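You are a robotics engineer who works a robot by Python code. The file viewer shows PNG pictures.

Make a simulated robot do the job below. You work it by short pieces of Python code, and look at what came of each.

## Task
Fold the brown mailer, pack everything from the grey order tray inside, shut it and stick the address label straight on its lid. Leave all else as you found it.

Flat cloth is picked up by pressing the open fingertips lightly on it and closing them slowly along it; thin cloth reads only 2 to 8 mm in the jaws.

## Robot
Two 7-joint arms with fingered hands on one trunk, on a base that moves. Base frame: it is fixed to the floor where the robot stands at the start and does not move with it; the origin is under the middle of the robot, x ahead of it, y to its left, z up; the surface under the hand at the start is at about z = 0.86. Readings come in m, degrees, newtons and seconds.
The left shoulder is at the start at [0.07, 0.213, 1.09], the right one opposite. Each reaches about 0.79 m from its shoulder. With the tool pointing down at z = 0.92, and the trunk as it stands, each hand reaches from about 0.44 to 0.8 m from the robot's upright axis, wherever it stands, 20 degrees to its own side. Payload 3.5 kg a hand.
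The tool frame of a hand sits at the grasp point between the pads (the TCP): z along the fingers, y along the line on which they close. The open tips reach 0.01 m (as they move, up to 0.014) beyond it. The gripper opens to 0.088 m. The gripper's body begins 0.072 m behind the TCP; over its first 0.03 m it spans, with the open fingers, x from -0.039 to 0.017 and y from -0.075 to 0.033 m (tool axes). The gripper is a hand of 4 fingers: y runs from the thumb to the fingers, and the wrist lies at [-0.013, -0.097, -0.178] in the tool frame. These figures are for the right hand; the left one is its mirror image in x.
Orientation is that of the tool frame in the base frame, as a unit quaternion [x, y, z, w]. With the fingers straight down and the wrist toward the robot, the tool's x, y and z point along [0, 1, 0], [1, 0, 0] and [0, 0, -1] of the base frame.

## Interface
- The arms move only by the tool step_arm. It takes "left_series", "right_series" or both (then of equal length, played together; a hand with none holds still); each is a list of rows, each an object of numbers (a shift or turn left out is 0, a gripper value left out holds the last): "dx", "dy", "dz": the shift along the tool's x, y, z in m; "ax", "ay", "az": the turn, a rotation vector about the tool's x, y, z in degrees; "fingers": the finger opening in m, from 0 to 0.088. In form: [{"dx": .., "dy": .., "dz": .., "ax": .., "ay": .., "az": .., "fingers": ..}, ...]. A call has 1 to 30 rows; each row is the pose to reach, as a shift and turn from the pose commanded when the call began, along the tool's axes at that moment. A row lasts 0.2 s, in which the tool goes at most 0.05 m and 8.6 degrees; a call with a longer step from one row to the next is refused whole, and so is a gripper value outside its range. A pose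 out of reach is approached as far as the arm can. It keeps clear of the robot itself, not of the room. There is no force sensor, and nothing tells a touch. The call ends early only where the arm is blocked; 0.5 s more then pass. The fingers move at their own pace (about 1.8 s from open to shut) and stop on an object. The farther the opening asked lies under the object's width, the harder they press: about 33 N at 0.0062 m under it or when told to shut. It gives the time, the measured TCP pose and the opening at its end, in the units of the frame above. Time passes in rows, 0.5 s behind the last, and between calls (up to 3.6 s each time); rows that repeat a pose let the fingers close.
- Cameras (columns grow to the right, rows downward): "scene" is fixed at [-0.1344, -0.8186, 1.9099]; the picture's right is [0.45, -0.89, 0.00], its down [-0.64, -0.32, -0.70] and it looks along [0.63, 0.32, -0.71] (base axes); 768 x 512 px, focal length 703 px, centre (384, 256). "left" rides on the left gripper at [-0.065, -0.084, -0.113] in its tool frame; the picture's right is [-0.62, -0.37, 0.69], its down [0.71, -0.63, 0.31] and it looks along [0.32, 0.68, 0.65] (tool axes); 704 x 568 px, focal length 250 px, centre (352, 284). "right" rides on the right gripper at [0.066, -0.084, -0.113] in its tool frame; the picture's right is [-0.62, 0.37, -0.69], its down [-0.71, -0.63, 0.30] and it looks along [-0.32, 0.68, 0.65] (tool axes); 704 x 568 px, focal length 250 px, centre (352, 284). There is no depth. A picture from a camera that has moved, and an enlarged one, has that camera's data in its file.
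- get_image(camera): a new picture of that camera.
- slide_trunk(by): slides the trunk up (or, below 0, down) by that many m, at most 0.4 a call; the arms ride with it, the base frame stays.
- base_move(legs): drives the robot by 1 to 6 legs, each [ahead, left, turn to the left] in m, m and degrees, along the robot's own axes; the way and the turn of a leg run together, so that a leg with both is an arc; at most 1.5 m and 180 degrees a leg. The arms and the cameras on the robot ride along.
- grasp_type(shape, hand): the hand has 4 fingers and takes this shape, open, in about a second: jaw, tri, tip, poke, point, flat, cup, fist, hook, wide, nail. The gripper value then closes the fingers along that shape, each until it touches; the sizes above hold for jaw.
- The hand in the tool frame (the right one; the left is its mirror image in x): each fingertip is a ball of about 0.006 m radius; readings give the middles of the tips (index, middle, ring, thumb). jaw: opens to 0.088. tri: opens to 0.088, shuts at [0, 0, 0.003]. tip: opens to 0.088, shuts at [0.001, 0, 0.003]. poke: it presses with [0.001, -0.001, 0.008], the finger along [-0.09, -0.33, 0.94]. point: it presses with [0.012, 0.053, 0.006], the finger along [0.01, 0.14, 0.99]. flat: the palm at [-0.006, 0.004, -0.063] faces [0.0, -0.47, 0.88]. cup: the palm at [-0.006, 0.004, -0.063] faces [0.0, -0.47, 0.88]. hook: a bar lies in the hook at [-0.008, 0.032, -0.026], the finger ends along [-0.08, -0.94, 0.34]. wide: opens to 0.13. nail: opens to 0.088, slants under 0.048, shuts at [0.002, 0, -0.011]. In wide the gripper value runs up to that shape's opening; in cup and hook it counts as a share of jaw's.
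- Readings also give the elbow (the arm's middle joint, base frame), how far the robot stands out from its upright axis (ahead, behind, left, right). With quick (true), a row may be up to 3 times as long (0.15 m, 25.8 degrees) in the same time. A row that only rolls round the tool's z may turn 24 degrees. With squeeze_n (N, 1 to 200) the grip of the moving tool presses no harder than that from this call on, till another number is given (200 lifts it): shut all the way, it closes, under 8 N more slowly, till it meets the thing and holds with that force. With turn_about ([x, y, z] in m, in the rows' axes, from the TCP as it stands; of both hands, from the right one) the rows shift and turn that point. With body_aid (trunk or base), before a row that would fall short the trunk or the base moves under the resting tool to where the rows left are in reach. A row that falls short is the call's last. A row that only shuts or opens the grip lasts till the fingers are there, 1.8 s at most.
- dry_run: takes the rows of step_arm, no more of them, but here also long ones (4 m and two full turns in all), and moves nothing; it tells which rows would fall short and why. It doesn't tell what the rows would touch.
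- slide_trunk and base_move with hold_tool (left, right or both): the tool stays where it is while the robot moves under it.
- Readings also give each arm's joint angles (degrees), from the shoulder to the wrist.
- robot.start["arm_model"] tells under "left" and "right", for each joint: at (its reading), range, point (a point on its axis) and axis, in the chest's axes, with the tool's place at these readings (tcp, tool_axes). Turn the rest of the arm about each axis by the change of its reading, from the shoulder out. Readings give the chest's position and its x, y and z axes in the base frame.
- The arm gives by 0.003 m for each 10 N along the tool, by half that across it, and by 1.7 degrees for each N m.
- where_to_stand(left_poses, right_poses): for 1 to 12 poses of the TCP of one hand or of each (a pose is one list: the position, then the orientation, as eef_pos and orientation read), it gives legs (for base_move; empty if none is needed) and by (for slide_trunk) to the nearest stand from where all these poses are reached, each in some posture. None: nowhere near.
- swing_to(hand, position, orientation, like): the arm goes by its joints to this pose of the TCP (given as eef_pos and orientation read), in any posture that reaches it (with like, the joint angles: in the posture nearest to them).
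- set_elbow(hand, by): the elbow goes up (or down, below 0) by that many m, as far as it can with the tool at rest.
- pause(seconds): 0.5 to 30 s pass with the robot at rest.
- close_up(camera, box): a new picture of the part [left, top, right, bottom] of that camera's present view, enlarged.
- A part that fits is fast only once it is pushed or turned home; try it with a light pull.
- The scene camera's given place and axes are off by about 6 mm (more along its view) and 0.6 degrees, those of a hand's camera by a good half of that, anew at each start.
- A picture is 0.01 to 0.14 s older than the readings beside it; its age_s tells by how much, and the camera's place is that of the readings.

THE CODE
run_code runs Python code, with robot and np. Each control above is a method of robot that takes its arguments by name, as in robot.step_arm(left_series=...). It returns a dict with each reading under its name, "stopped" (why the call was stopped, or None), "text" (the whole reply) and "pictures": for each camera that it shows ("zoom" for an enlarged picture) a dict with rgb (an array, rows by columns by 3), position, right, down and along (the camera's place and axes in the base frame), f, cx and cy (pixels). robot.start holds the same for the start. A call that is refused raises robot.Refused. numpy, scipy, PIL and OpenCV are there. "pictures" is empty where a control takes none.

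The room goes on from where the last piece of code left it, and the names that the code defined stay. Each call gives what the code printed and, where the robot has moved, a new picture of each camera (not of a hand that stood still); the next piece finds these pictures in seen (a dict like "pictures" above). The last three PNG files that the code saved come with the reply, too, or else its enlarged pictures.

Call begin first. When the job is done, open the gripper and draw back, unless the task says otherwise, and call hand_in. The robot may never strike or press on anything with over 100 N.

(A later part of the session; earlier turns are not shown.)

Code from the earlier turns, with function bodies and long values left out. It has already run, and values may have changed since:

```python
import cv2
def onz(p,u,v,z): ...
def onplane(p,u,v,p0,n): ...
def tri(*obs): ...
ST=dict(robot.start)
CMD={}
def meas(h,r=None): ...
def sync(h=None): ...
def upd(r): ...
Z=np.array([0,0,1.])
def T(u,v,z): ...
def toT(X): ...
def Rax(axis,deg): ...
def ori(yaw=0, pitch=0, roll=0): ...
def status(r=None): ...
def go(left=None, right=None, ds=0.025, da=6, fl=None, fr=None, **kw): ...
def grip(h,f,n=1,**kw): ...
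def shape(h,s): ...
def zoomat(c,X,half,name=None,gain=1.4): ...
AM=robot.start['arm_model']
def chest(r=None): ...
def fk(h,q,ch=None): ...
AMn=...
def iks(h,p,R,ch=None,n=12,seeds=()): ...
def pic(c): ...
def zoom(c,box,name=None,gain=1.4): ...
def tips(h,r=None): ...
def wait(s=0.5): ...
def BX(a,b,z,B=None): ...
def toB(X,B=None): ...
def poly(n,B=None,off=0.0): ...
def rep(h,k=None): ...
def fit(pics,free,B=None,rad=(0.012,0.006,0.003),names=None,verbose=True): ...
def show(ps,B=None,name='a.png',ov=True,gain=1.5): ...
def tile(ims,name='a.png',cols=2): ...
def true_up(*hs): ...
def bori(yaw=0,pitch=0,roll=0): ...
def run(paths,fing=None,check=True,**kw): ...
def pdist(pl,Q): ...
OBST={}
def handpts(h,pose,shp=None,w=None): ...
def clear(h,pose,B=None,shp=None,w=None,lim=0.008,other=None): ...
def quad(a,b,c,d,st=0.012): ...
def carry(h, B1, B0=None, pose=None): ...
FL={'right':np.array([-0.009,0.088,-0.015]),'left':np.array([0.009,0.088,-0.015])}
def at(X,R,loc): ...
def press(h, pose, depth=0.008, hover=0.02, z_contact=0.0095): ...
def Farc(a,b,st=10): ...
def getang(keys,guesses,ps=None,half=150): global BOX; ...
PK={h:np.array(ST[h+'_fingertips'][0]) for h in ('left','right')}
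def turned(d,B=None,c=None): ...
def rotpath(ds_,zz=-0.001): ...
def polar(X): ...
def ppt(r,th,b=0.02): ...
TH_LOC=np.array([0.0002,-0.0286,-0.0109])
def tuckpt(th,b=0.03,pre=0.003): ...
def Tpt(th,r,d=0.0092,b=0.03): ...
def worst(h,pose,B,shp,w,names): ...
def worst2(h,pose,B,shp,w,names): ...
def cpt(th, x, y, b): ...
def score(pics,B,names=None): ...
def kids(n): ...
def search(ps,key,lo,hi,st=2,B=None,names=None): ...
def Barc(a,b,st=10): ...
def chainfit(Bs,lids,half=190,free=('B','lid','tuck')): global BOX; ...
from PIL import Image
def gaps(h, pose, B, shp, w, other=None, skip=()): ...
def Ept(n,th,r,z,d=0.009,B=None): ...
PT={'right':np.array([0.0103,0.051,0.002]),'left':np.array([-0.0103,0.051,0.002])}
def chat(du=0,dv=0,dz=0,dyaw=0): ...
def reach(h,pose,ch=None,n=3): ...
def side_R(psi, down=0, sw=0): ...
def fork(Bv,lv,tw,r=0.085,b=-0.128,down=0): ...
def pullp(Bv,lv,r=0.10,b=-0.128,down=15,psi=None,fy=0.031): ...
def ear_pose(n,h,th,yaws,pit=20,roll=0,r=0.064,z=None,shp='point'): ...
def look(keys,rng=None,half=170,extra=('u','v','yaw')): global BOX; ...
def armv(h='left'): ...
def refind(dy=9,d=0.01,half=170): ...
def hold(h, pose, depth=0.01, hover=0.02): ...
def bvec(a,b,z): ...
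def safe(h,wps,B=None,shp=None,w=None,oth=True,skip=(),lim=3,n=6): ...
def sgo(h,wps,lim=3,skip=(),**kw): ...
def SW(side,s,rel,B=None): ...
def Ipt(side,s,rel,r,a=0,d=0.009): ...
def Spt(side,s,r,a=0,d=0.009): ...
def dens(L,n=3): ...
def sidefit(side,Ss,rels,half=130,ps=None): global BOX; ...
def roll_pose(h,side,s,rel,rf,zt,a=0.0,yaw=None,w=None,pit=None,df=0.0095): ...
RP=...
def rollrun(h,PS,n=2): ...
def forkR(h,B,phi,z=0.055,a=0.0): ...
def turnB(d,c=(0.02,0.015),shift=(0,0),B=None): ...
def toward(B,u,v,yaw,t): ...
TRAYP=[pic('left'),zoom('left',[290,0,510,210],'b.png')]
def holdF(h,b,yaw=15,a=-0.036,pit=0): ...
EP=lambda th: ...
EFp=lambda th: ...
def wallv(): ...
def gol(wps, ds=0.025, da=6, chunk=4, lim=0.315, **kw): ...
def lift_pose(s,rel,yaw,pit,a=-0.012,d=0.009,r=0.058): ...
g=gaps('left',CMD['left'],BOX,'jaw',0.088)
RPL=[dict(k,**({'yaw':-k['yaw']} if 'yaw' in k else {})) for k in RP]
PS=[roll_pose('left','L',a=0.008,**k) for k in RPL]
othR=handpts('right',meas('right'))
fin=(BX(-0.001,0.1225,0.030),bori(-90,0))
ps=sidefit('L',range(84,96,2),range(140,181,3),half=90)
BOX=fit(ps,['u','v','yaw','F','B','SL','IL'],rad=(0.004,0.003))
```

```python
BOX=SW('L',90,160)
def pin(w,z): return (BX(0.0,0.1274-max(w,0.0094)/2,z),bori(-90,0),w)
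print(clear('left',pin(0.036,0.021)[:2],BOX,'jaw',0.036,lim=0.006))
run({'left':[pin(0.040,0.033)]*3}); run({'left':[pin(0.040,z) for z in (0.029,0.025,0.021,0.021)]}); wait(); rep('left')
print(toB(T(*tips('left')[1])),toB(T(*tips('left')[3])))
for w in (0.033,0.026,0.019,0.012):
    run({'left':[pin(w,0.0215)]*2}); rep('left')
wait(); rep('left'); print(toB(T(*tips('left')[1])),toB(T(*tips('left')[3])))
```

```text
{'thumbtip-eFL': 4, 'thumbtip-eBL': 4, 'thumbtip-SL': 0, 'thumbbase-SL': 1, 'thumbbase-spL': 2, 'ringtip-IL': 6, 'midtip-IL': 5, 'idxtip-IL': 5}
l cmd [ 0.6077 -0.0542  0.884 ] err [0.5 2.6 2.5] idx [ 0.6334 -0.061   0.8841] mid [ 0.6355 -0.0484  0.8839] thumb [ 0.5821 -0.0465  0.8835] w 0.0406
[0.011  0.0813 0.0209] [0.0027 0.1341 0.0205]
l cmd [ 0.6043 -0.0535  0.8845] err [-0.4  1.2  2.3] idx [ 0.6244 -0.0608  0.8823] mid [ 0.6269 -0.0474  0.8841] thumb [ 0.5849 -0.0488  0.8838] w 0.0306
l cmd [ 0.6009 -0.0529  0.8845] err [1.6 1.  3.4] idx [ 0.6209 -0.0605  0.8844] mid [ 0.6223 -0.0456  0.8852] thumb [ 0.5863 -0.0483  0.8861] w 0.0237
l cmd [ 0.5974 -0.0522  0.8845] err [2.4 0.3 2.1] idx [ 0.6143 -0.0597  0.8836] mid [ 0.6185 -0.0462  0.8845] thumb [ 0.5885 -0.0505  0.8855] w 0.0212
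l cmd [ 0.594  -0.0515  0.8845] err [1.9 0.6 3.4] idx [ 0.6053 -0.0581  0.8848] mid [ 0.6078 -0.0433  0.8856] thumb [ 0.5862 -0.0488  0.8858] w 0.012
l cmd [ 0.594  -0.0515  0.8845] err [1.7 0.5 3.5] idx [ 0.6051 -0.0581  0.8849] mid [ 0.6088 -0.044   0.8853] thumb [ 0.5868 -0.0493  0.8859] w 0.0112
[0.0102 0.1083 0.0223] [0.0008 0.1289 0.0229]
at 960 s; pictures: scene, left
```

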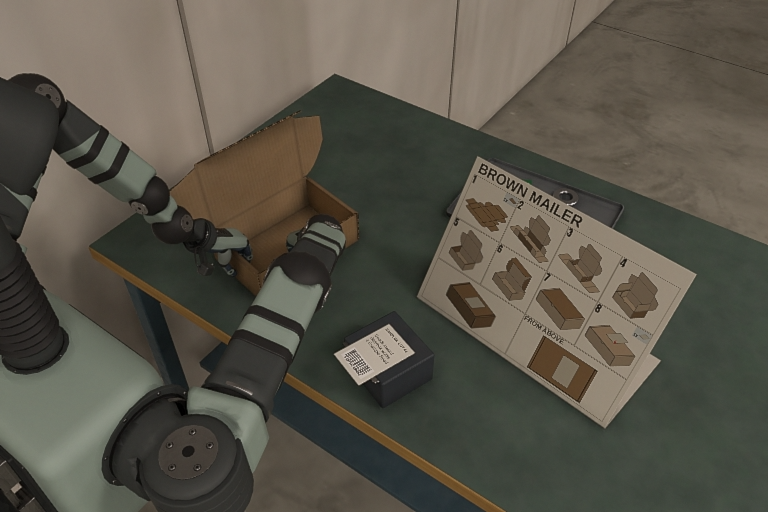

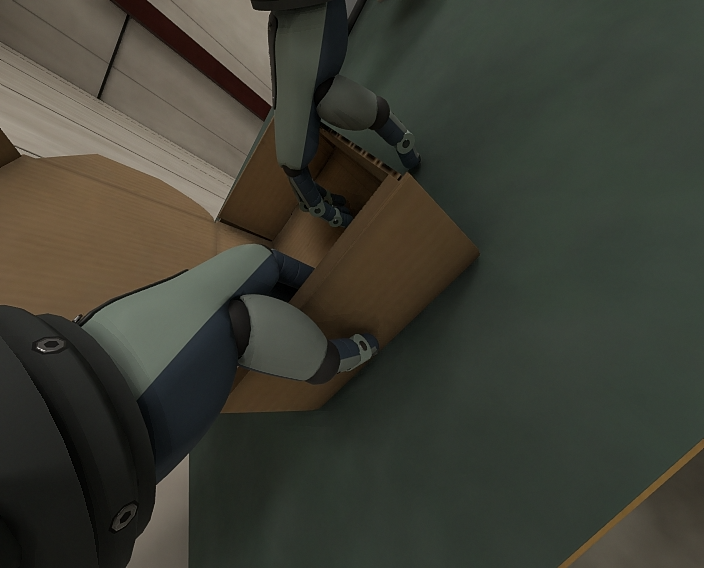

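```python
run({'left':[pin(0.0,0.0225)]},squeeze_n=28); wait(); rep('left')
run({'left':[(BX(0,0.1215,0.024),bori(-90,0),0.03)]*3},squeeze_n=200); wait(); rep('left')
BOX=SW('L',90,180)
z=zoom('right',[60,0,400,300],'b.png')
ps=[zoomat('scene',BX(0,0.1,0.05),110),pic('left'),pic('right')]; show(ps,ov=False)
```

```text
l cmd [ 0.5927 -0.0513  0.8855] err [2.  0.6 1.9] idx [ 0.6042 -0.0578  0.8848] mid [ 0.6063 -0.043   0.8842] thumb [ 0.5886 -0.0498  0.886 ] w 0.0069
l cmd [ 0.5939 -0.0515  0.887 ] err [0.3 0.4 0.3] idx [ 0.6131 -0.0603  0.8849] mid [ 0.6162 -0.0457  0.8843] thumb [ 0.5734 -0.0469  0.8852] w 0.0302
at 964 s; pictures: scene, left, b.png, a.png
```

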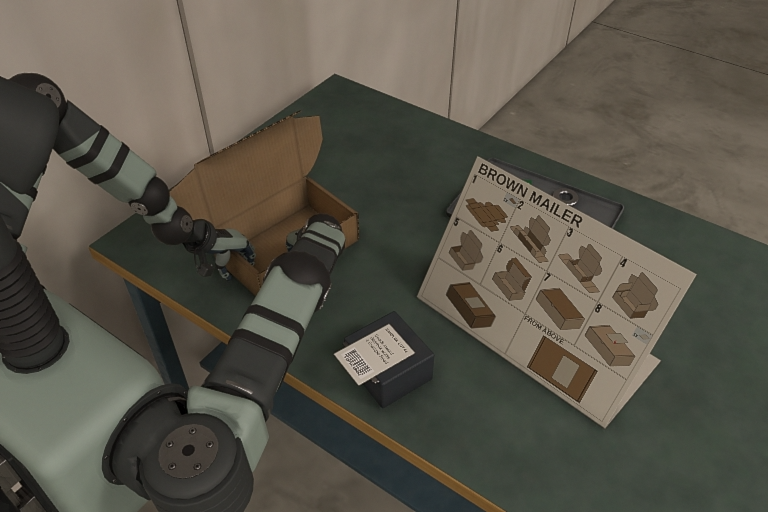

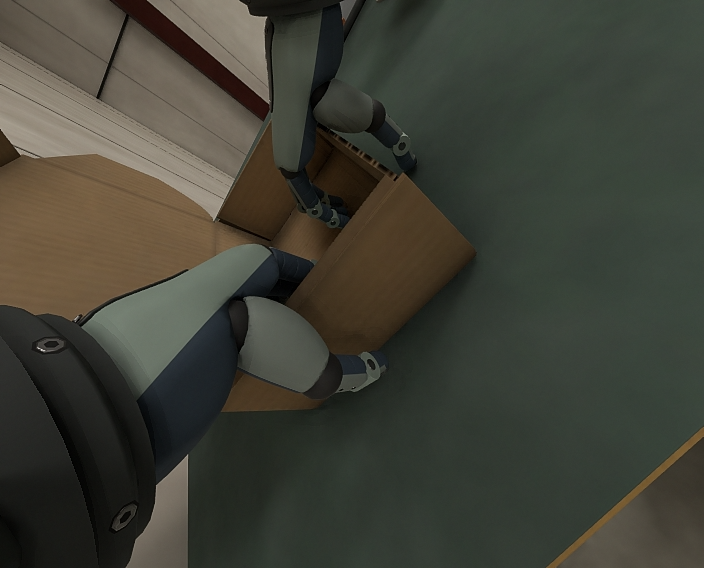

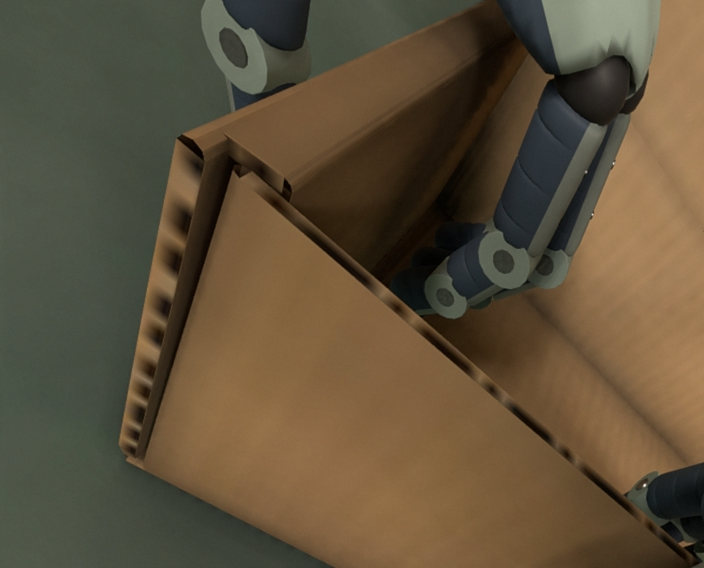

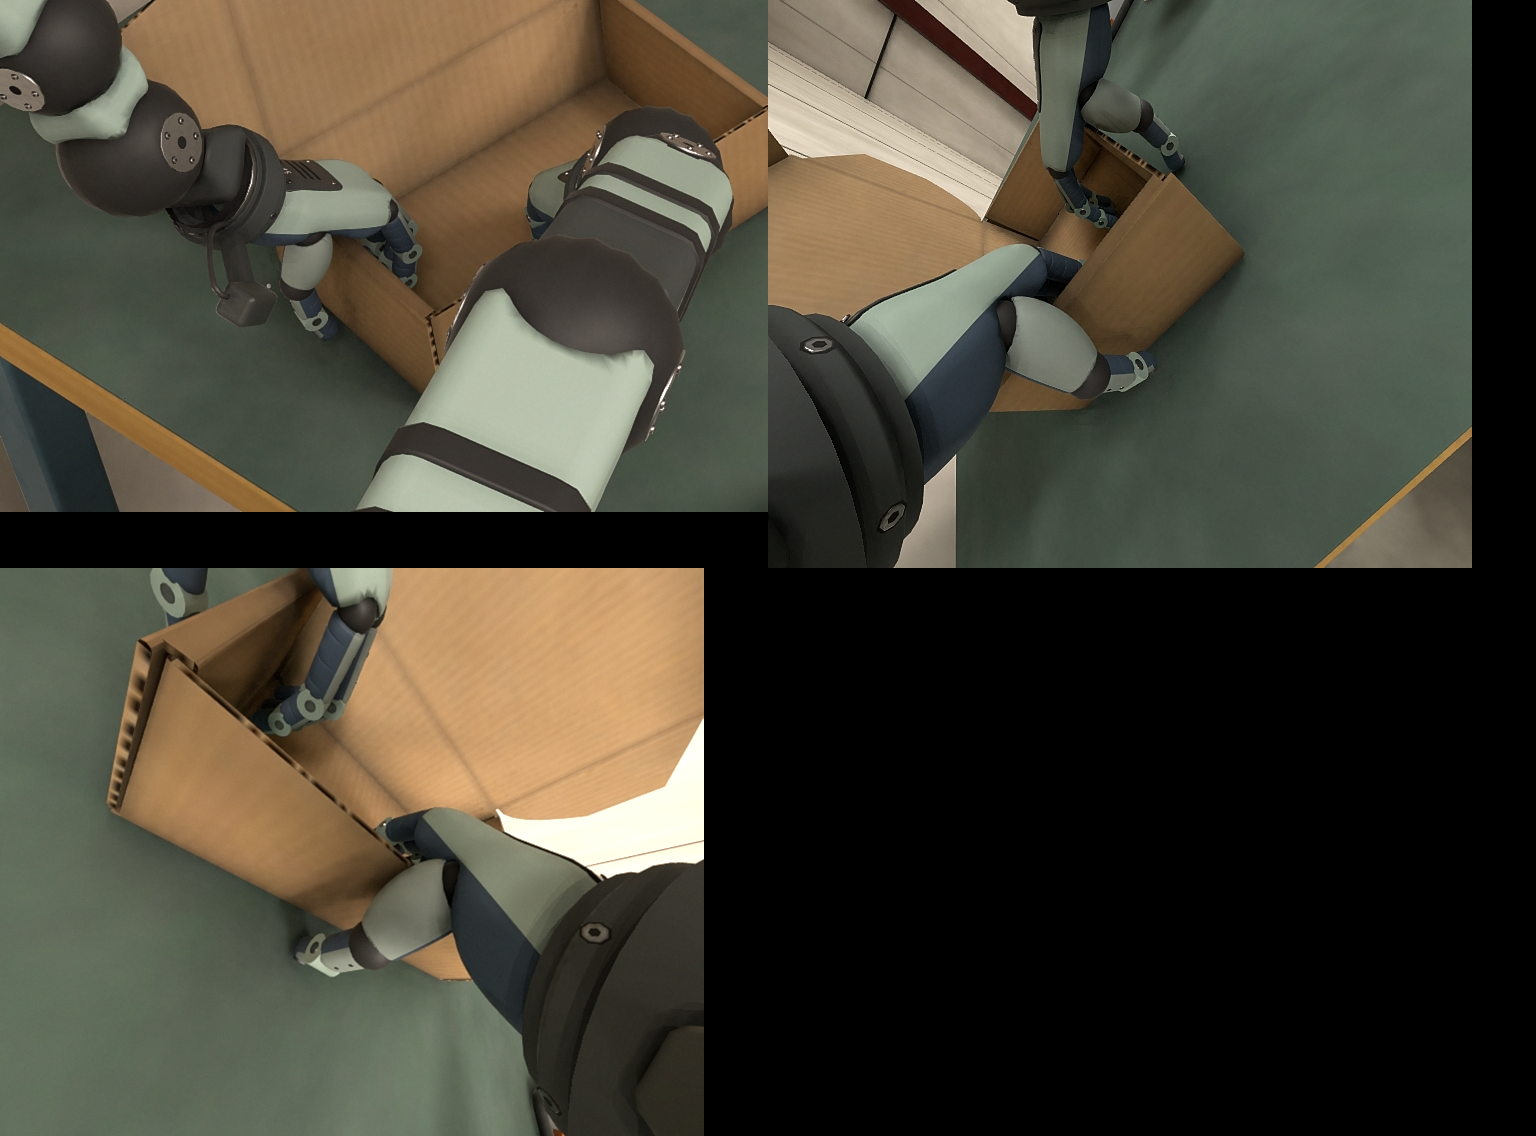

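```python
go(left=(CMD['left'][0]+Z*0.085,None),ds=0.015)
go(right=(meas('right')[0]+Z*0.03,None),ds=0.012); wait(); sync('right'); go(right=(CMD['right'][0]+Z*0.07,None))
print(sgo('right',(T(0.70,-0.24,1.05),ori(60,0))))
ps=look(['F','B','lid','tuck','SL','IL','SR','IR'],half=130)
z1=zoomat('left',BX(0,-0.115,0.02),90); z2=zoomat('right',BX(0,0.115,0.02),90); tile([np.clip(z['rgb']*1.8,0,255).astype(np.uint8) for z in (z1,z2)],'b.png'); status()
```

```text
(30, '')
{'u': 0.7145, 'v': -0.0748, 'yaw': 78.8, 'F': 92.1, 'B': 88.6, 'lid': -6.1, 'tuck': 58.3, 'SL': 91.9, 'IL': 86.9, 'SR': 93.7, 'IR': 87.5} n 1082 med mm 0.89
L T [ 0.5954 -0.0509  0.9743] err [1.5 0.5 2.3] deg 0.0 w 0.0302 q [137.4, 31.5, 17.9, 120.9, 18.6, 17.1, -29.6] elb [0.36 0.1  1.38]
R T [ 0.6997 -0.2393  1.0502] err [-0.3  0.7  0.1] deg 0.2 w 0.0575 q [123.6, -3.3, 22.2, 68.3, -12.4, -30.5, -40.3] elb [ 0.42 -0.45  1.35]
at 970 s; pictures: scene, right, left, a.png, b.png
```

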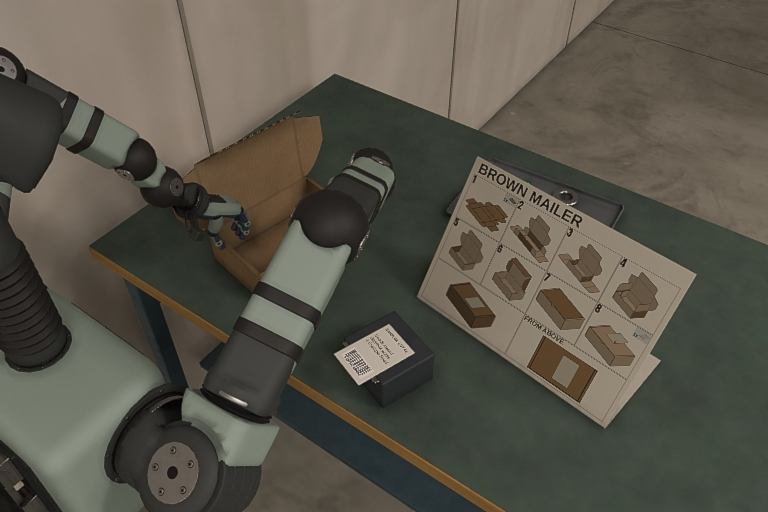

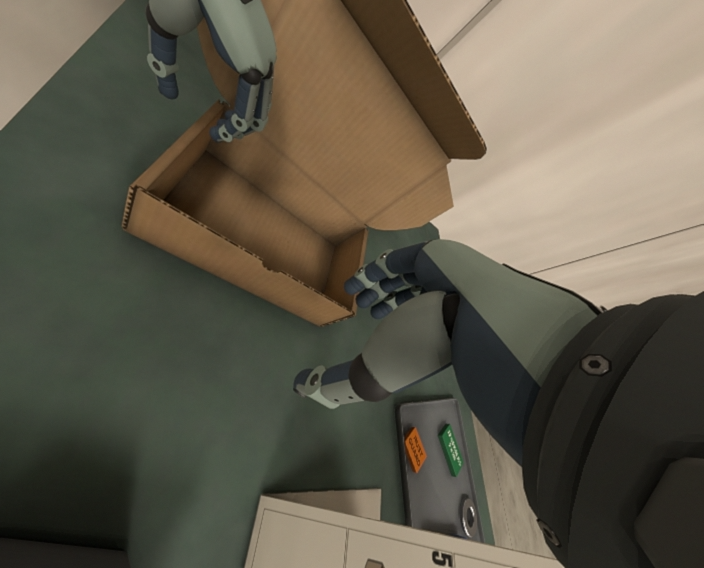

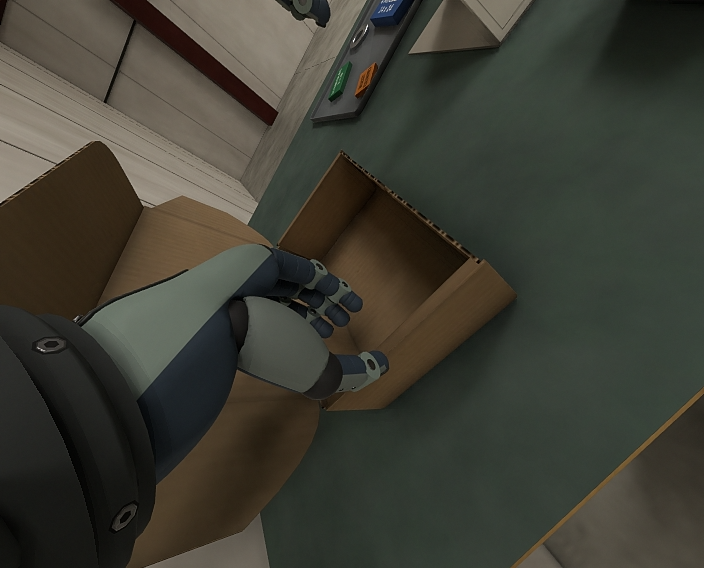

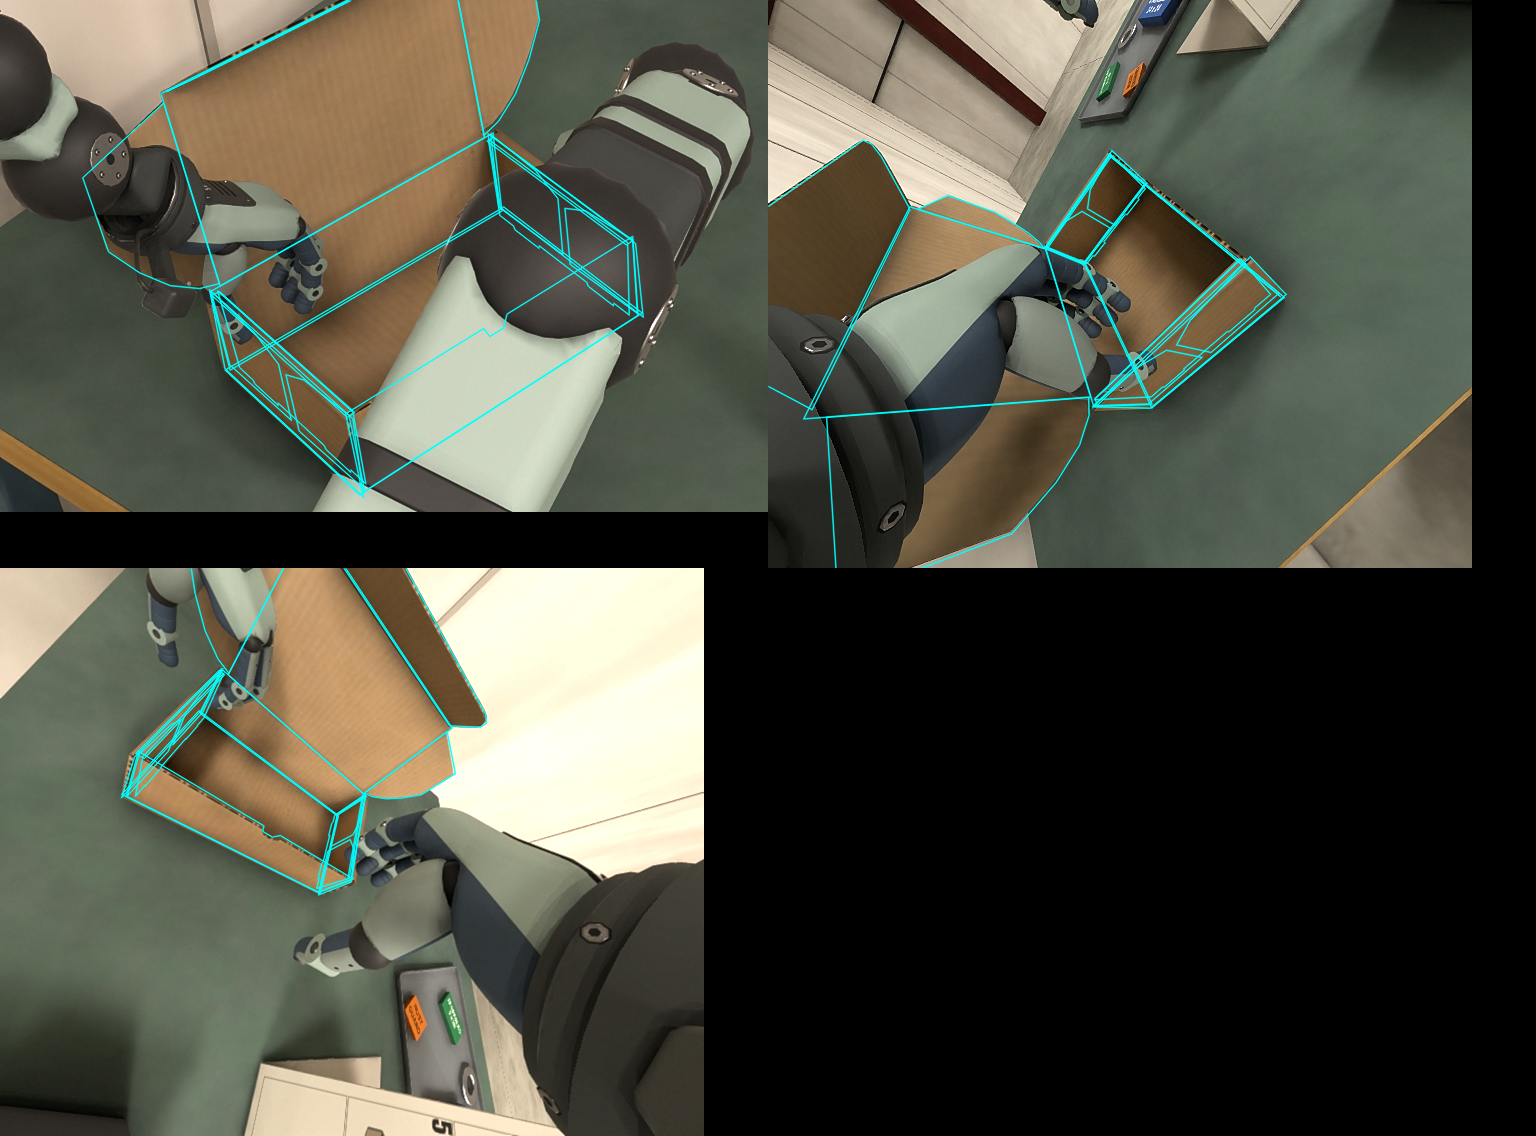

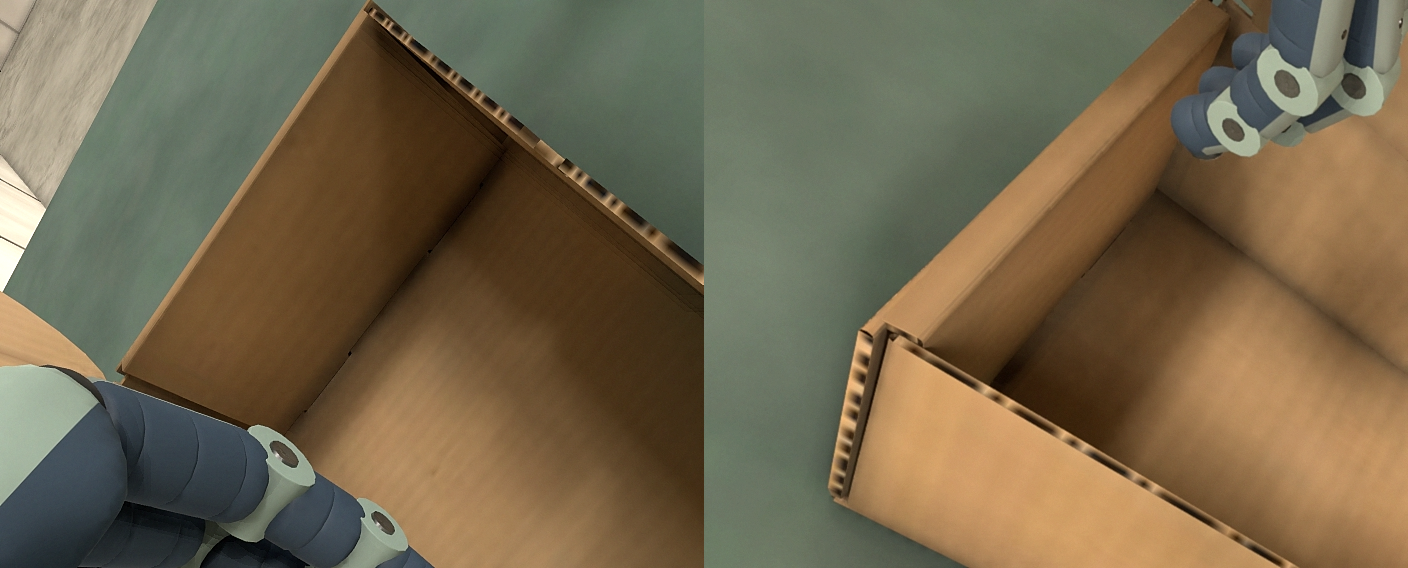

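```python
BOX=SW('R',90,180,SW('L',90,180)); BOX.update(F=89,B=85,lid=-1,tuck=56)
A_,B2=TRAYP[1],TRAYP[2]
pairs={'blue':[((414,75),(338,219)),((523,86),(482,195)),((440,188),(429,258)),((352,161),(294,271))],
'orange':[((283,459),(335,442)),((305,381),(328,389)),((362,355),(398,361)),((330,440),(408,412))],
'green':[((192,420),(172,452)),((231,320),(181,388)),((272,299),(236,364))],
'ring':[((308,205),(240,310))],
'tray':[((132,463),(93,499)),((290,535),(376,487)),((378,36),(260,218))]}
for k,l in pairs.items():
    for a,b in l:
        X,e=tri((A_,*a),(B2,*b)); print(k,toT(X).round(3),e)
print('tray near-right',toT(onz(B2,588,90,0.875)).round(3))
print(OBST.keys(),[ (k,toT(v).min(0).round(3),toT(v).max(0).round(3)) for k,v in OBST.items()])
print(ST['trunk travel left (down, up)'],AM['left']['rng'] if 'rng' in AM['left'] else AMn['left']['rng'])
```

```text
blue [ 1.145 -0.549  0.877] [0.0009, 0.0009]
blue [ 1.041 -0.527  0.874] [0.0008, 0.0008]
blue [ 1.048 -0.474  0.877] [0.0003, 0.0003]
blue [ 1.155 -0.499  0.877] [0.0011, 0.0011]
orange [ 1.041 -0.323  0.869] [0.0006, 0.0006]
orange [ 1.064 -0.367  0.873] [0.0017, 0.0017]
orange [ 1.032 -0.388  0.869] [0.0005, 0.0005]
orange [ 1.002 -0.339  0.875] [0.0004, 0.0004]
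green [ 1.167 -0.323  0.871] [0.0014, 0.0014]
green [ 1.209 -0.397  0.868] [0.0012, 0.0012]
green [ 1.165 -0.414  0.869] [0.0006, 0.0006]
ring [ 1.203 -0.483  0.866] [0.0007, 0.0007]
tray [ 1.22  -0.277  0.871] [0.0021, 0.0021]
tray [ 1.004 -0.291  0.862] [0.0013, 0.0013]
tray [ 1.252 -0.606  0.866] [0.0011, 0.0011]
tray near-right [ 1.013 -0.602  0.875]
dict_keys(['CARD', 'DISP']) [('CARD', array([ 0.705, -0.809,  0.86 ]), array([ 0.952, -0.366,  1.125])), ('DISP', array([ 0.492, -0.495,  0.86 ]), array([ 0.657, -0.349,  0.935]))]
[-0.778, 0.062] [[ -66.  170.]
 [ -23.  147.]
 [-147.  147.]
 [   2.  144.]
 [ -84.   84.]
 [-115.  115.]
 [-172.  172.]]
at 970 s; pictures: none, as the robot has not moved
```

```python
w=[(T(0.52,-0.07,1.0),ori(-40,0)),(T(0.50,-0.06,1.0),ori(-115,0))]
print(safe('left',w),gol(w,lim=0.335)); wait()
pl=pic('left'); Image.fromarray(cv2.resize(np.clip(pl['rgb']*1.8,0,255).astype(np.uint8),None,fx=2,fy=2)).save('b.png'); print(toT(pl['position']),ST['robot x, y, heading'])
```

```text
(29, 'idxtip-spL') 0.225
[0.4727 0.0487 1.1123] [0.0536, -0.2735, -9.5]
at 977 s; pictures: scene, left, b.png
```

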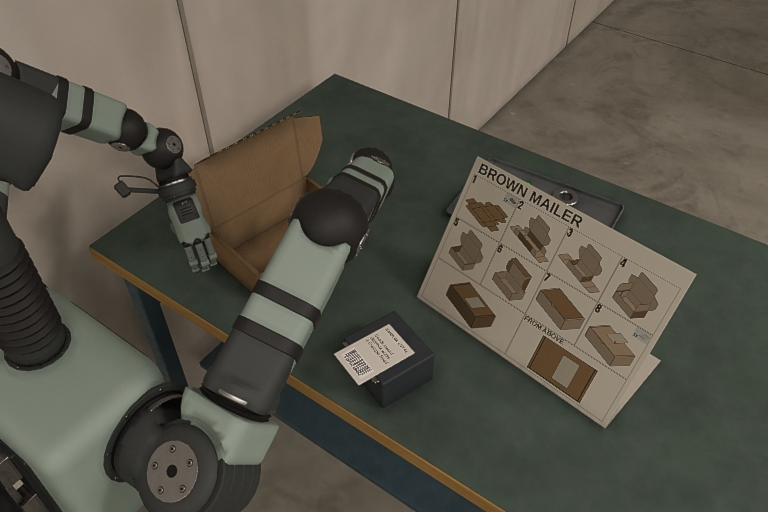

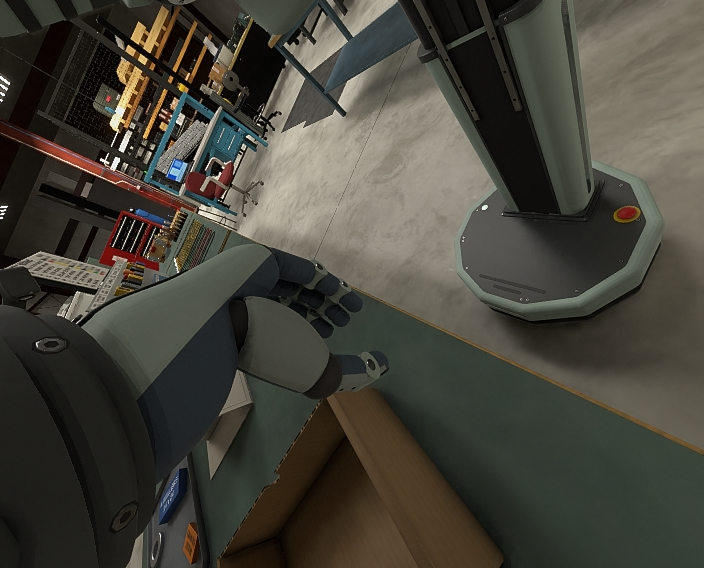

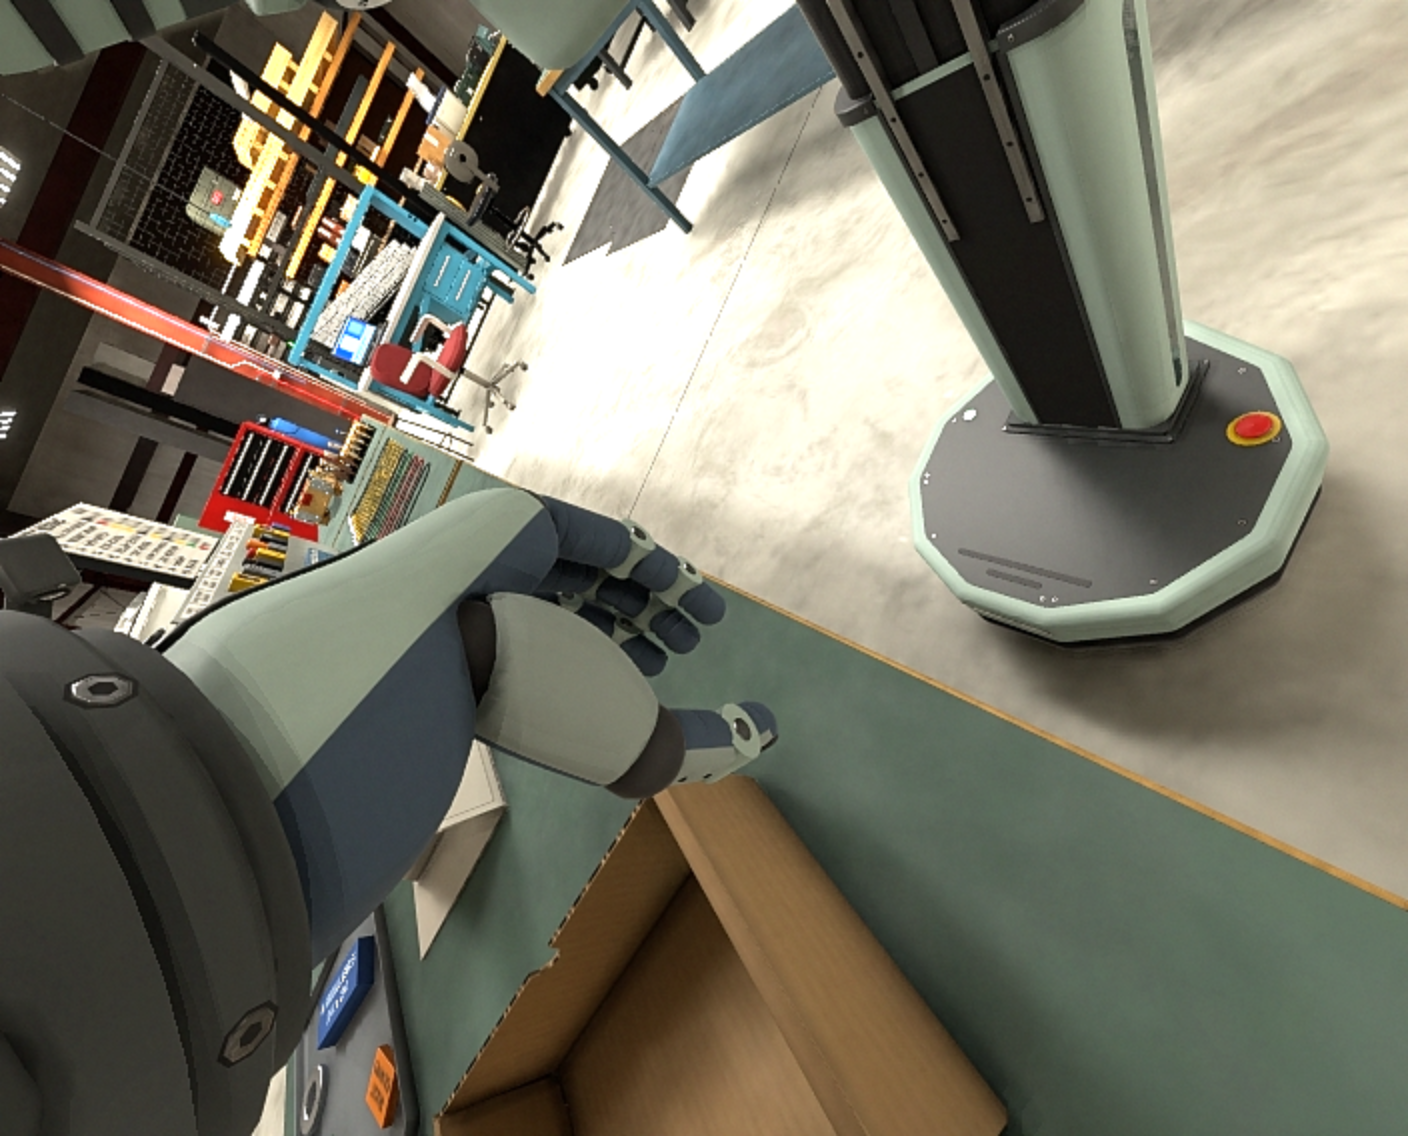

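```python
x,y,hd=ST['robot x, y, heading']
def toR(X): return Rax(Z,-hd).apply(np.array(X)-[x,y,0])
out=[(912,490),(930,575),(1050,632),(1170,612),(1285,540),(1325,445),(1290,365)]
for z in (0.1,0.15,0.2,0.25):
    print(z,[round(float(np.hypot(*toR(onz(pl,u/2,v/2,z))[:2])),3) for u,v in out])
for z in (0.15,0.2):
    print(z,[toR(onz(pl,u/2,v/2,z)).round(3).tolist() for u,v in ((1003,430),(1172,442),(1208,365),(1030,422),(1118,428),(1187,380))])
print('rail end',[toR(onplane(pl,u/2,v/2,np.array([x,y,0])+Rax(Z,hd).apply([xx,0,0]),Rax(Z,hd).apply([1,0,0]))).round(3).tolist() for xx in (-0.04,0.0) for u,v in ((952,238),(1037,218))])
print('chest corner',[toR(onplane(pl,550/2,65/2,np.array([x,y,0])+Rax(Z,hd).apply([xx,0,0]),Rax(Z,hd).apply([1,0,0]))).round(3).tolist() for xx in (0.05,0.1,0.15)])
```

```text
0.1 [0.322, 0.283, 0.239, 0.226, 0.25, 0.283, 0.319]
0.15 [0.293, 0.273, 0.248, 0.239, 0.254, 0.274, 0.297]
0.2 [0.266, 0.265, 0.258, 0.251, 0.259, 0.267, 0.277]
0.25 [0.241, 0.259, 0.269, 0.264, 0.266, 0.263, 0.26]
0.15 [[-0.105, -0.163, 0.15], [-0.105, 0.093, 0.15], [-0.238, 0.092, 0.15], [-0.125, -0.122, 0.15], [-0.123, 0.017, 0.15], [-0.212, 0.076, 0.15]]
0.2 [[-0.08, -0.138, 0.2], [-0.08, 0.105, 0.2], [-0.206, 0.104, 0.2], [-0.099, -0.099, 0.2], [-0.098, 0.032, 0.2], [-0.182, 0.088, 0.2]]
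rail end [[-0.04, -0.026, 0.7], [-0.04, 0.055, 0.701], [-0.0, 0.007, 0.74], [0.0, 0.081, 0.741]]
chest corner [[0.05, -0.2, 1.06], [0.1, -0.12, 1.068], [0.15, -0.04, 1.076]]
at 977 s; pictures: none, as the robot has not moved
```

```python
cp0,cR0=chest(); x,y,hd=ST['robot x, y, heading']; CH_OFF=Rax(Z,-hd).apply(cp0-[x,y,0]); CH_R=Rax(Z,-hd)*cR0
print(CH_OFF, toT(np.array([x,y,0])), hd+8.6)
def chT(u,v,h,z=None):
    Q=Rax(Z,h-8.6); o=CH_OFF.copy()
    if z is not None: o[2]=z
    return T(u,v,0)+Q.apply(o),Q*CH_R
def boxpts(B=None):
    out=[]
    for n in ('lid','tuck','wL','wR','B','F','SL','SR'):
        X=poly(n,B or BOX); c=X.mean(0)
        for i in range(len(X)):
            for t in np.linspace(0,1,8): out.append(X[i]+(X[(i+1)%len(X)]-X[i])*t)
        out.append(c)
    return np.array(out)
def armclear(h,q,ch=None,BP=None):
    P=fk(h,q,ch)[2]; S=[];r=[]
    for i,j,rr in ((0,1,.085),(1,3,.062),(3,4,.052),(4,5,.045)):
        for t in np.linspace(0,1,8): S.append(P[i]+(P[j]-P[i])*t); r.append(rr)
    S=np.array(S);r=np.array(r); o={}
    for n,Y in list(OBST.items())+[('BOX',boxpts() if BP is None else BP)]: o[n]=round(float((np.linalg.norm(S[:,None]-Y[None],axis=2).min(1)-r).min()*1000))
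    o['WALL']=round(float((0.355-toT(S)[:,1]-r).min()*1000)); return o
IT={'orange':[(1.035,-0.354,-62),(1.035,-0.354,28)],'green':[(1.166,-0.368,27),(1.166,-0.368,-63)],'ring':[(1.203,-0.483,-60),(1.203,-0.483,-30),(1.203,-0.483,0)],'blue':[(1.097,-0.512,-102)]}
BP=boxpts()
for st in ((0.41,-0.30,-45,1.22),(0.41,-0.24,-45,1.26),(0.39,-0.2,-65,1.26),(0.37,-0.2,-85,1.26)):
    ch=chT(*st); print(st,'shoulder',toT(fk('left',np.zeros(7),ch)[2][1]).round(2))
    for k,l in IT.items():
        for u,v,yw in l:
            o=iks('left',T(u,v,0.872),ori(yw),ch=ch,n=3,seeds=[np.array([100,0,0,40,0,-20,0.])])
            print('   ',k,yw,[(round(x[0]),round(x[1][3]),armclear('left',x[1],ch,BP)) for x in o[:1]])
```

```text
[0.0036 0.0041 1.2144] [ 0.0939 -0.2624  0.    ] -0.9000000000000004
(0.41, -0.3, -45, 1.22) shoulder [ 0.61 -0.2   1.22]
    orange -62 [(47, 97, {'CARD': 106, 'DISP': 219, 'BOX': 3, 'WALL': 341})]
    orange 28 [(39, 99, {'CARD': -37, 'DISP': 219, 'BOX': 119, 'WALL': 465})]
    green 27 [(41, 59, {'CARD': 12, 'DISP': 219, 'BOX': 119, 'WALL': 465})]
    green -63 [(52, 54, {'CARD': 148, 'DISP': 219, 'BOX': 100, 'WALL': 465})]
    ring -60 []
    ring -30 [(27, 29, {'CARD': 14, 'DISP': 219, 'BOX': 119, 'WALL': 465})]
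    ring 0 [(20, 22, {'CARD': -35, 'DISP': 219, 'BOX': 119, 'WALL': 465})]
    blue -102 [(22, 24, {'CARD': 31, 'DISP': 219, 'BOX': 119, 'WALL': 465})]
(0.41, -0.24, -45, 1.26) shoulder [ 0.61 -0.14  1.26]
    orange -62 [(48, 88, {'CARD': 106, 'DISP': 280, 'BOX': 93, 'WALL': 405})]
    orange 28 [(33, 83, {'CARD': -43, 'DISP': 252, 'BOX': 93, 'WALL': 405})]
    green 27 [(31, 33, {'CARD': -7, 'DISP': 275, 'BOX': 93, 'WALL': 405})]
    green -63 [(27, 29, {'CARD': 144, 'DISP': 280, 'BOX': 88, 'WALL': 405})]
    ring -60 []
    ring -30 []
    ring 0 []
    blue -102 []
(0.39, -0.2, -65, 1.26) shoulder [ 0.62 -0.17  1.26]
    orange -62 [(51, 93, {'CARD': 106, 'DISP': 272, 'BOX': 61, 'WALL': 360})]
    orange 28 [(46, 92, {'CARD': -40, 'DISP': 254, 'BOX': 119, 'WALL': 442})]
    green 27 [(48, 53, {'CARD': -1, 'DISP': 272, 'BOX': 119, 'WALL': 442})]
    green -63 [(43, 45, {'CARD': 149, 'DISP': 272, 'BOX': 92, 'WALL': 442})]
    ring -60 []
    ring -30 []
    ring 0 []
    blue -102 []
(0.37, -0.2, -85, 1.26) shoulder [ 0.59 -0.25  1.26]
    orange -62 [(29, 84, {'CARD': 96, 'DISP': 253, 'BOX': 182, 'WALL': 521})]
    orange 28 [(47, 97, {'CARD': -36, 'DISP': 253, 'BOX': 189, 'WALL': 521})]
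    green 27 [(55, 57, {'CARD': 1, 'DISP': 253, 'BOX': 189, 'WALL': 521})]
    green -63 [(25, 27, {'CARD': 104, 'DISP': 253, 'BOX': 142, 'WALL': 521})]
    ring -60 []
    ring -30 []
    ring 0 []
    blue -102 []
at 977 s; pictures: none, as the robot has not moved
```

```python
TRAY0=zoom('scene',[430,140,650,270],'b.png')
w=[(T(0.55,-0.33,1.07),ori(45,0)),(T(0.48,-0.6,1.05),ori(25,0)),(T(0.42,-0.76,0.99),ori(10,0))]
print(sgo('right',w,lim=20)); status()
w=[(T(0.52,-0.09,1.02),ori(-60,0)),(T(0.60,-0.19,1.03),ori(-25,5))]
print(safe('left',w,lim=15),gol(w,lim=0.335))
r=upd(robot.base_move(legs=[[0,0,-44]],hold_tool='left')); print(r['stopped'],r['robot x, y, heading']); sync(); status()
def baseT():
    x,y,hd=ST['robot x, y, heading']; return (*toT(np.array([x,y,0]))[:2].round(3),round(hd+8.6,1))
print(baseT(),armclear('left',np.array(ST['left_joint angles'])))
```

```text
(30, '')
L T [ 0.5004 -0.059   1.0029] err [0.3 0.9 2.8] deg 0.1 w 0.0302 q [139.4, 31.5, 8.8, 108.2, -1.7, -51.8, -121.7] elb [0.36 0.1  1.39]
R T [ 0.417  -0.761   0.9909] err [-3.1 -1.1  0.9] deg 0.3 w 0.0575 q [153.6, 35.3, -65.2, 115.0, -48.3, -9.6, -65.2] elb [ 0.27 -0.67  1.41]
(30, '') 0.21
None [0.0534, -0.2679, -33.3]
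L T [ 0.6031 -0.1893  1.0307] err [0. 0. 0.] deg 0.0 w 0.0302 q [161.8, 45.0, 5.4, 138.5, 27.4, 22.7, -27.4] elb [0.42 0.05 1.41]
R T [ 0.1863 -0.8502  0.991 ] err [0. 0. 0.] deg 0.0 w 0.0575 q [153.5, 35.3, -65.0, 114.8, -48.1, -9.7, -65.0] elb [ 0.09 -0.7   1.41]
(np.float64(0.093), np.float64(-0.257), -24.7) {'CARD': 419, 'DISP': 304, 'BOX': 140, 'WALL': 240}
at 992 s; pictures: scene, right, left, b.png
```

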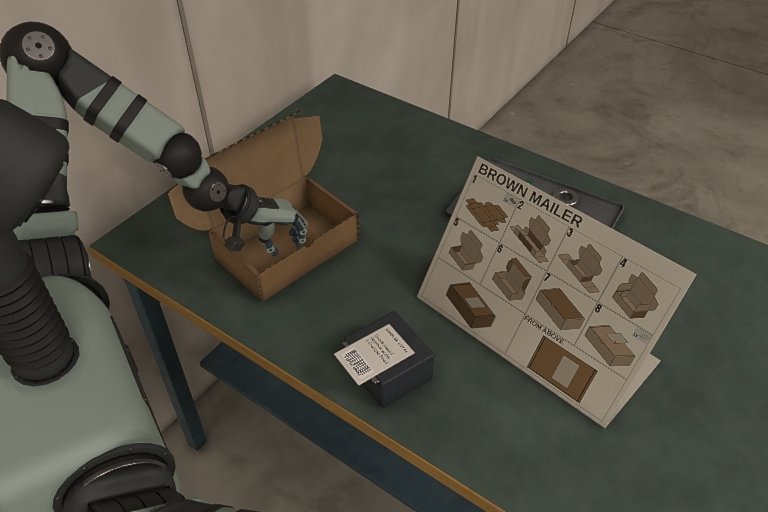

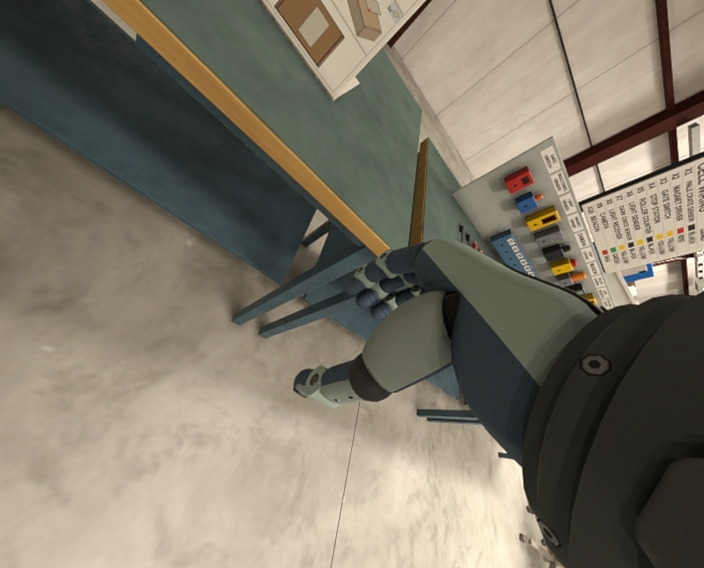

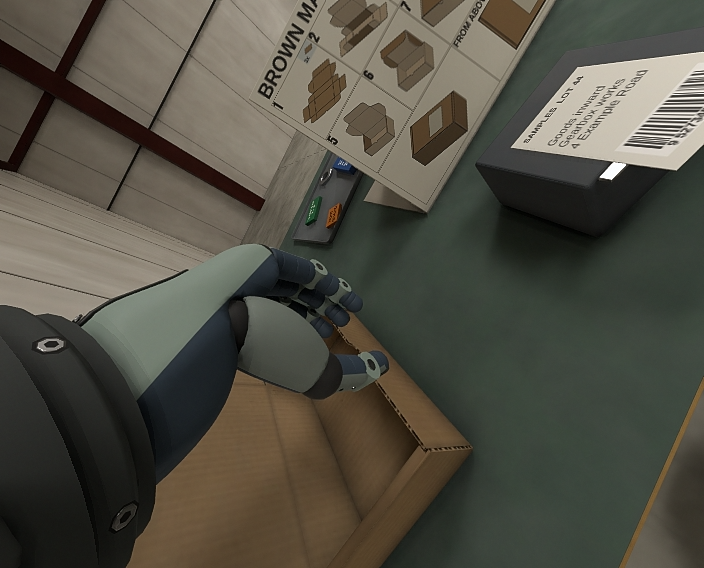

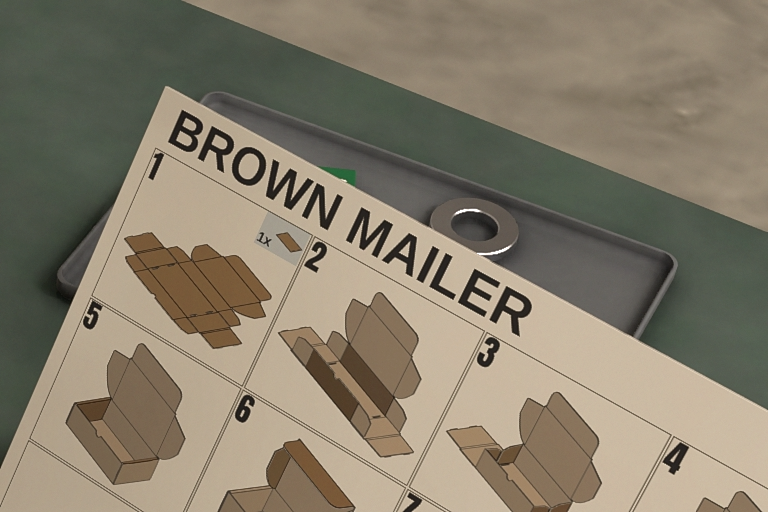

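```python
def bmove(du,dv,dy=0,hold=None):
    h=baseT()[2]; d=Rax(Z,-h).apply([du,dv,0]); kw={'hold_tool':hold} if hold else {}
    r=upd(robot.base_move(legs=[[float(d[0]),float(d[1]),dy]],**kw)); sync(); print('base',r['stopped'],[float(x) for x in baseT()]); return r
def ac(h='left'): return armclear(h,np.array(ST[h+'_joint angles']))
bmove(0.20,-0.03); status(); print(ac(),ac('right'))
```

```text
base None [0.295, -0.29, -25.1]
L T [ 0.8019 -0.2188  1.0304] err [0. 0. 0.] deg 0.0 w 0.0302 q [161.8, 44.9, 5.4, 138.6, 27.5, 22.7, -27.4] elb [0.62 0.02 1.41]
R T [ 0.3866 -0.8781  0.9916] err [0. 0. 0.] deg 0.0 w 0.0575 q [153.5, 35.3, -65.1, 114.9, -48.2, -9.7, -65.1] elb [ 0.29 -0.73  1.41]
{'CARD': 270, 'DISP': 258, 'BOX': 101, 'WALL': 268} {'CARD': 476, 'DISP': 259, 'BOX': 424, 'WALL': 720}
at 995 s; pictures: scene, right, left
```

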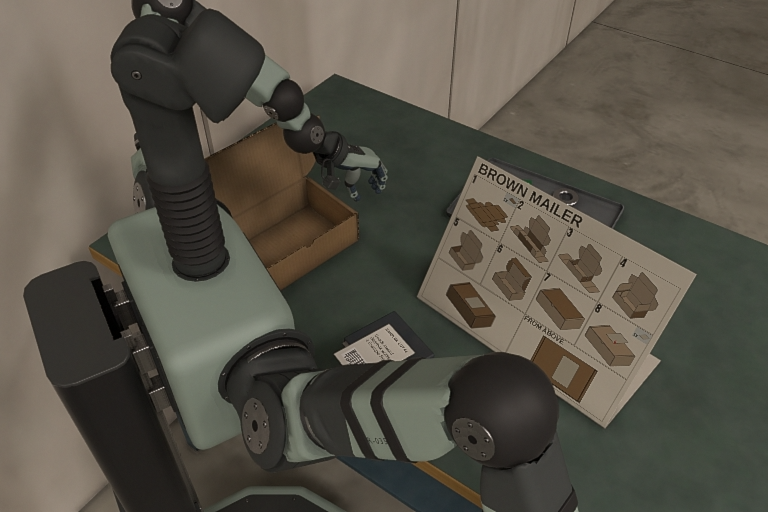

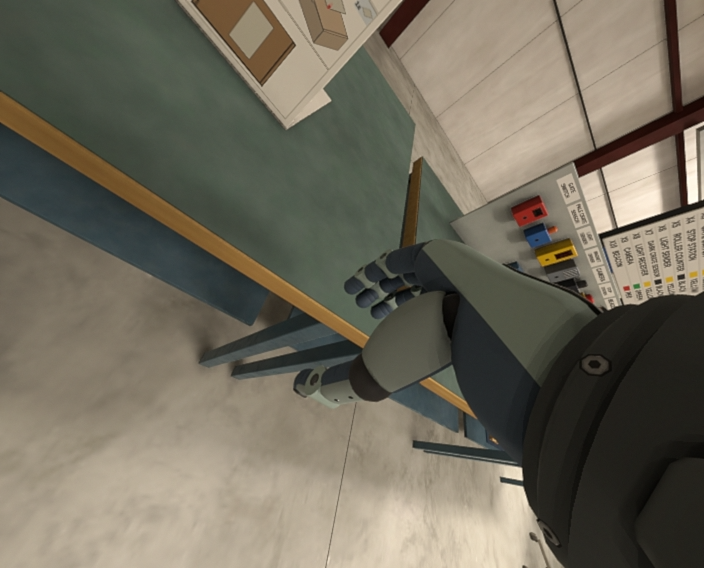

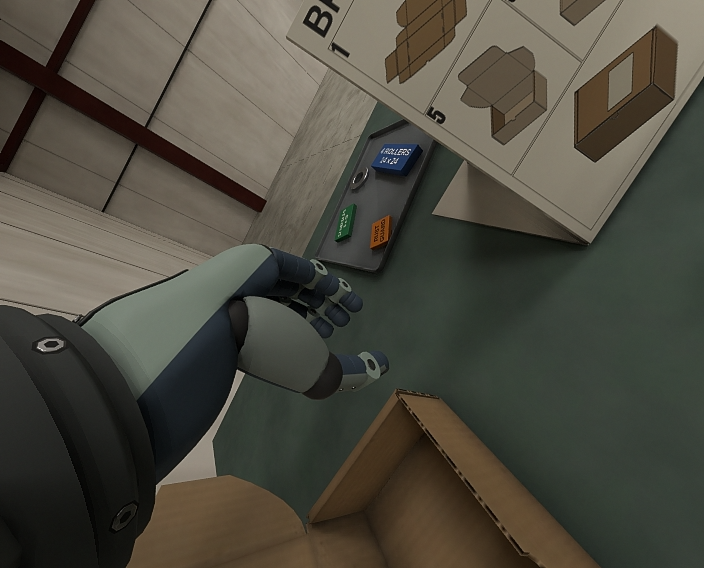

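```python
import inspect
print(BOX); print(PT,FL,PK,TH_LOC); print({k:v.shape for k,v in OBST.items()})
status()
p=pic('scene'); from PIL import Image
Image.fromarray(p['rgb']).resize((1536,1024)).save('a.png')
```

```text
{'u': np.float64(0.7145474816912385), 'v': np.float64(-0.07481011944659899), 'yaw': np.float64(78.76701735218363), 'z': 0.863, 'F': 89, 'B': 85, 'lid': -1, 'tuck': 56, 'eFL': 90, 'eBL': 90, 'wL': 0.0, 'SL': 90, 'spL': 90.0, 'IL': 90.0, 'eFR': 90, 'eBR': 90, 'wR': np.float64(-0.8824756133875351), 'SR': 90, 'spR': 90.0, 'IR': 90.0}
{'right': array([0.0103, 0.051 , 0.002 ]), 'left': array([-0.0103,  0.051 ,  0.002 ])} {'right': array([-0.009,  0.088, -0.015]), 'left': array([ 0.009,  0.088, -0.015])} {'left': array([-0.0021, -0.0001,  0.0032]), 'right': array([ 0.0012, -0.0008,  0.0033])} [ 0.0002 -0.0286 -0.0109]
{'CARD': (541, 3), 'DISP': (278, 3)}
L T [ 0.8019 -0.2188  1.0304] err [0. 0. 0.] deg 0.0 w 0.0302 q [161.8, 44.9, 5.4, 138.6, 27.5, 22.7, -27.4] elb [0.62 0.02 1.41]
R T [ 0.3866 -0.8781  0.9916] err [0. 0. 0.] deg 0.0 w 0.0575 q [153.5, 35.3, -65.1, 114.9, -48.2, -9.7, -65.1] elb [ 0.29 -0.73  1.41]
at 995 s; pictures: a.png
```

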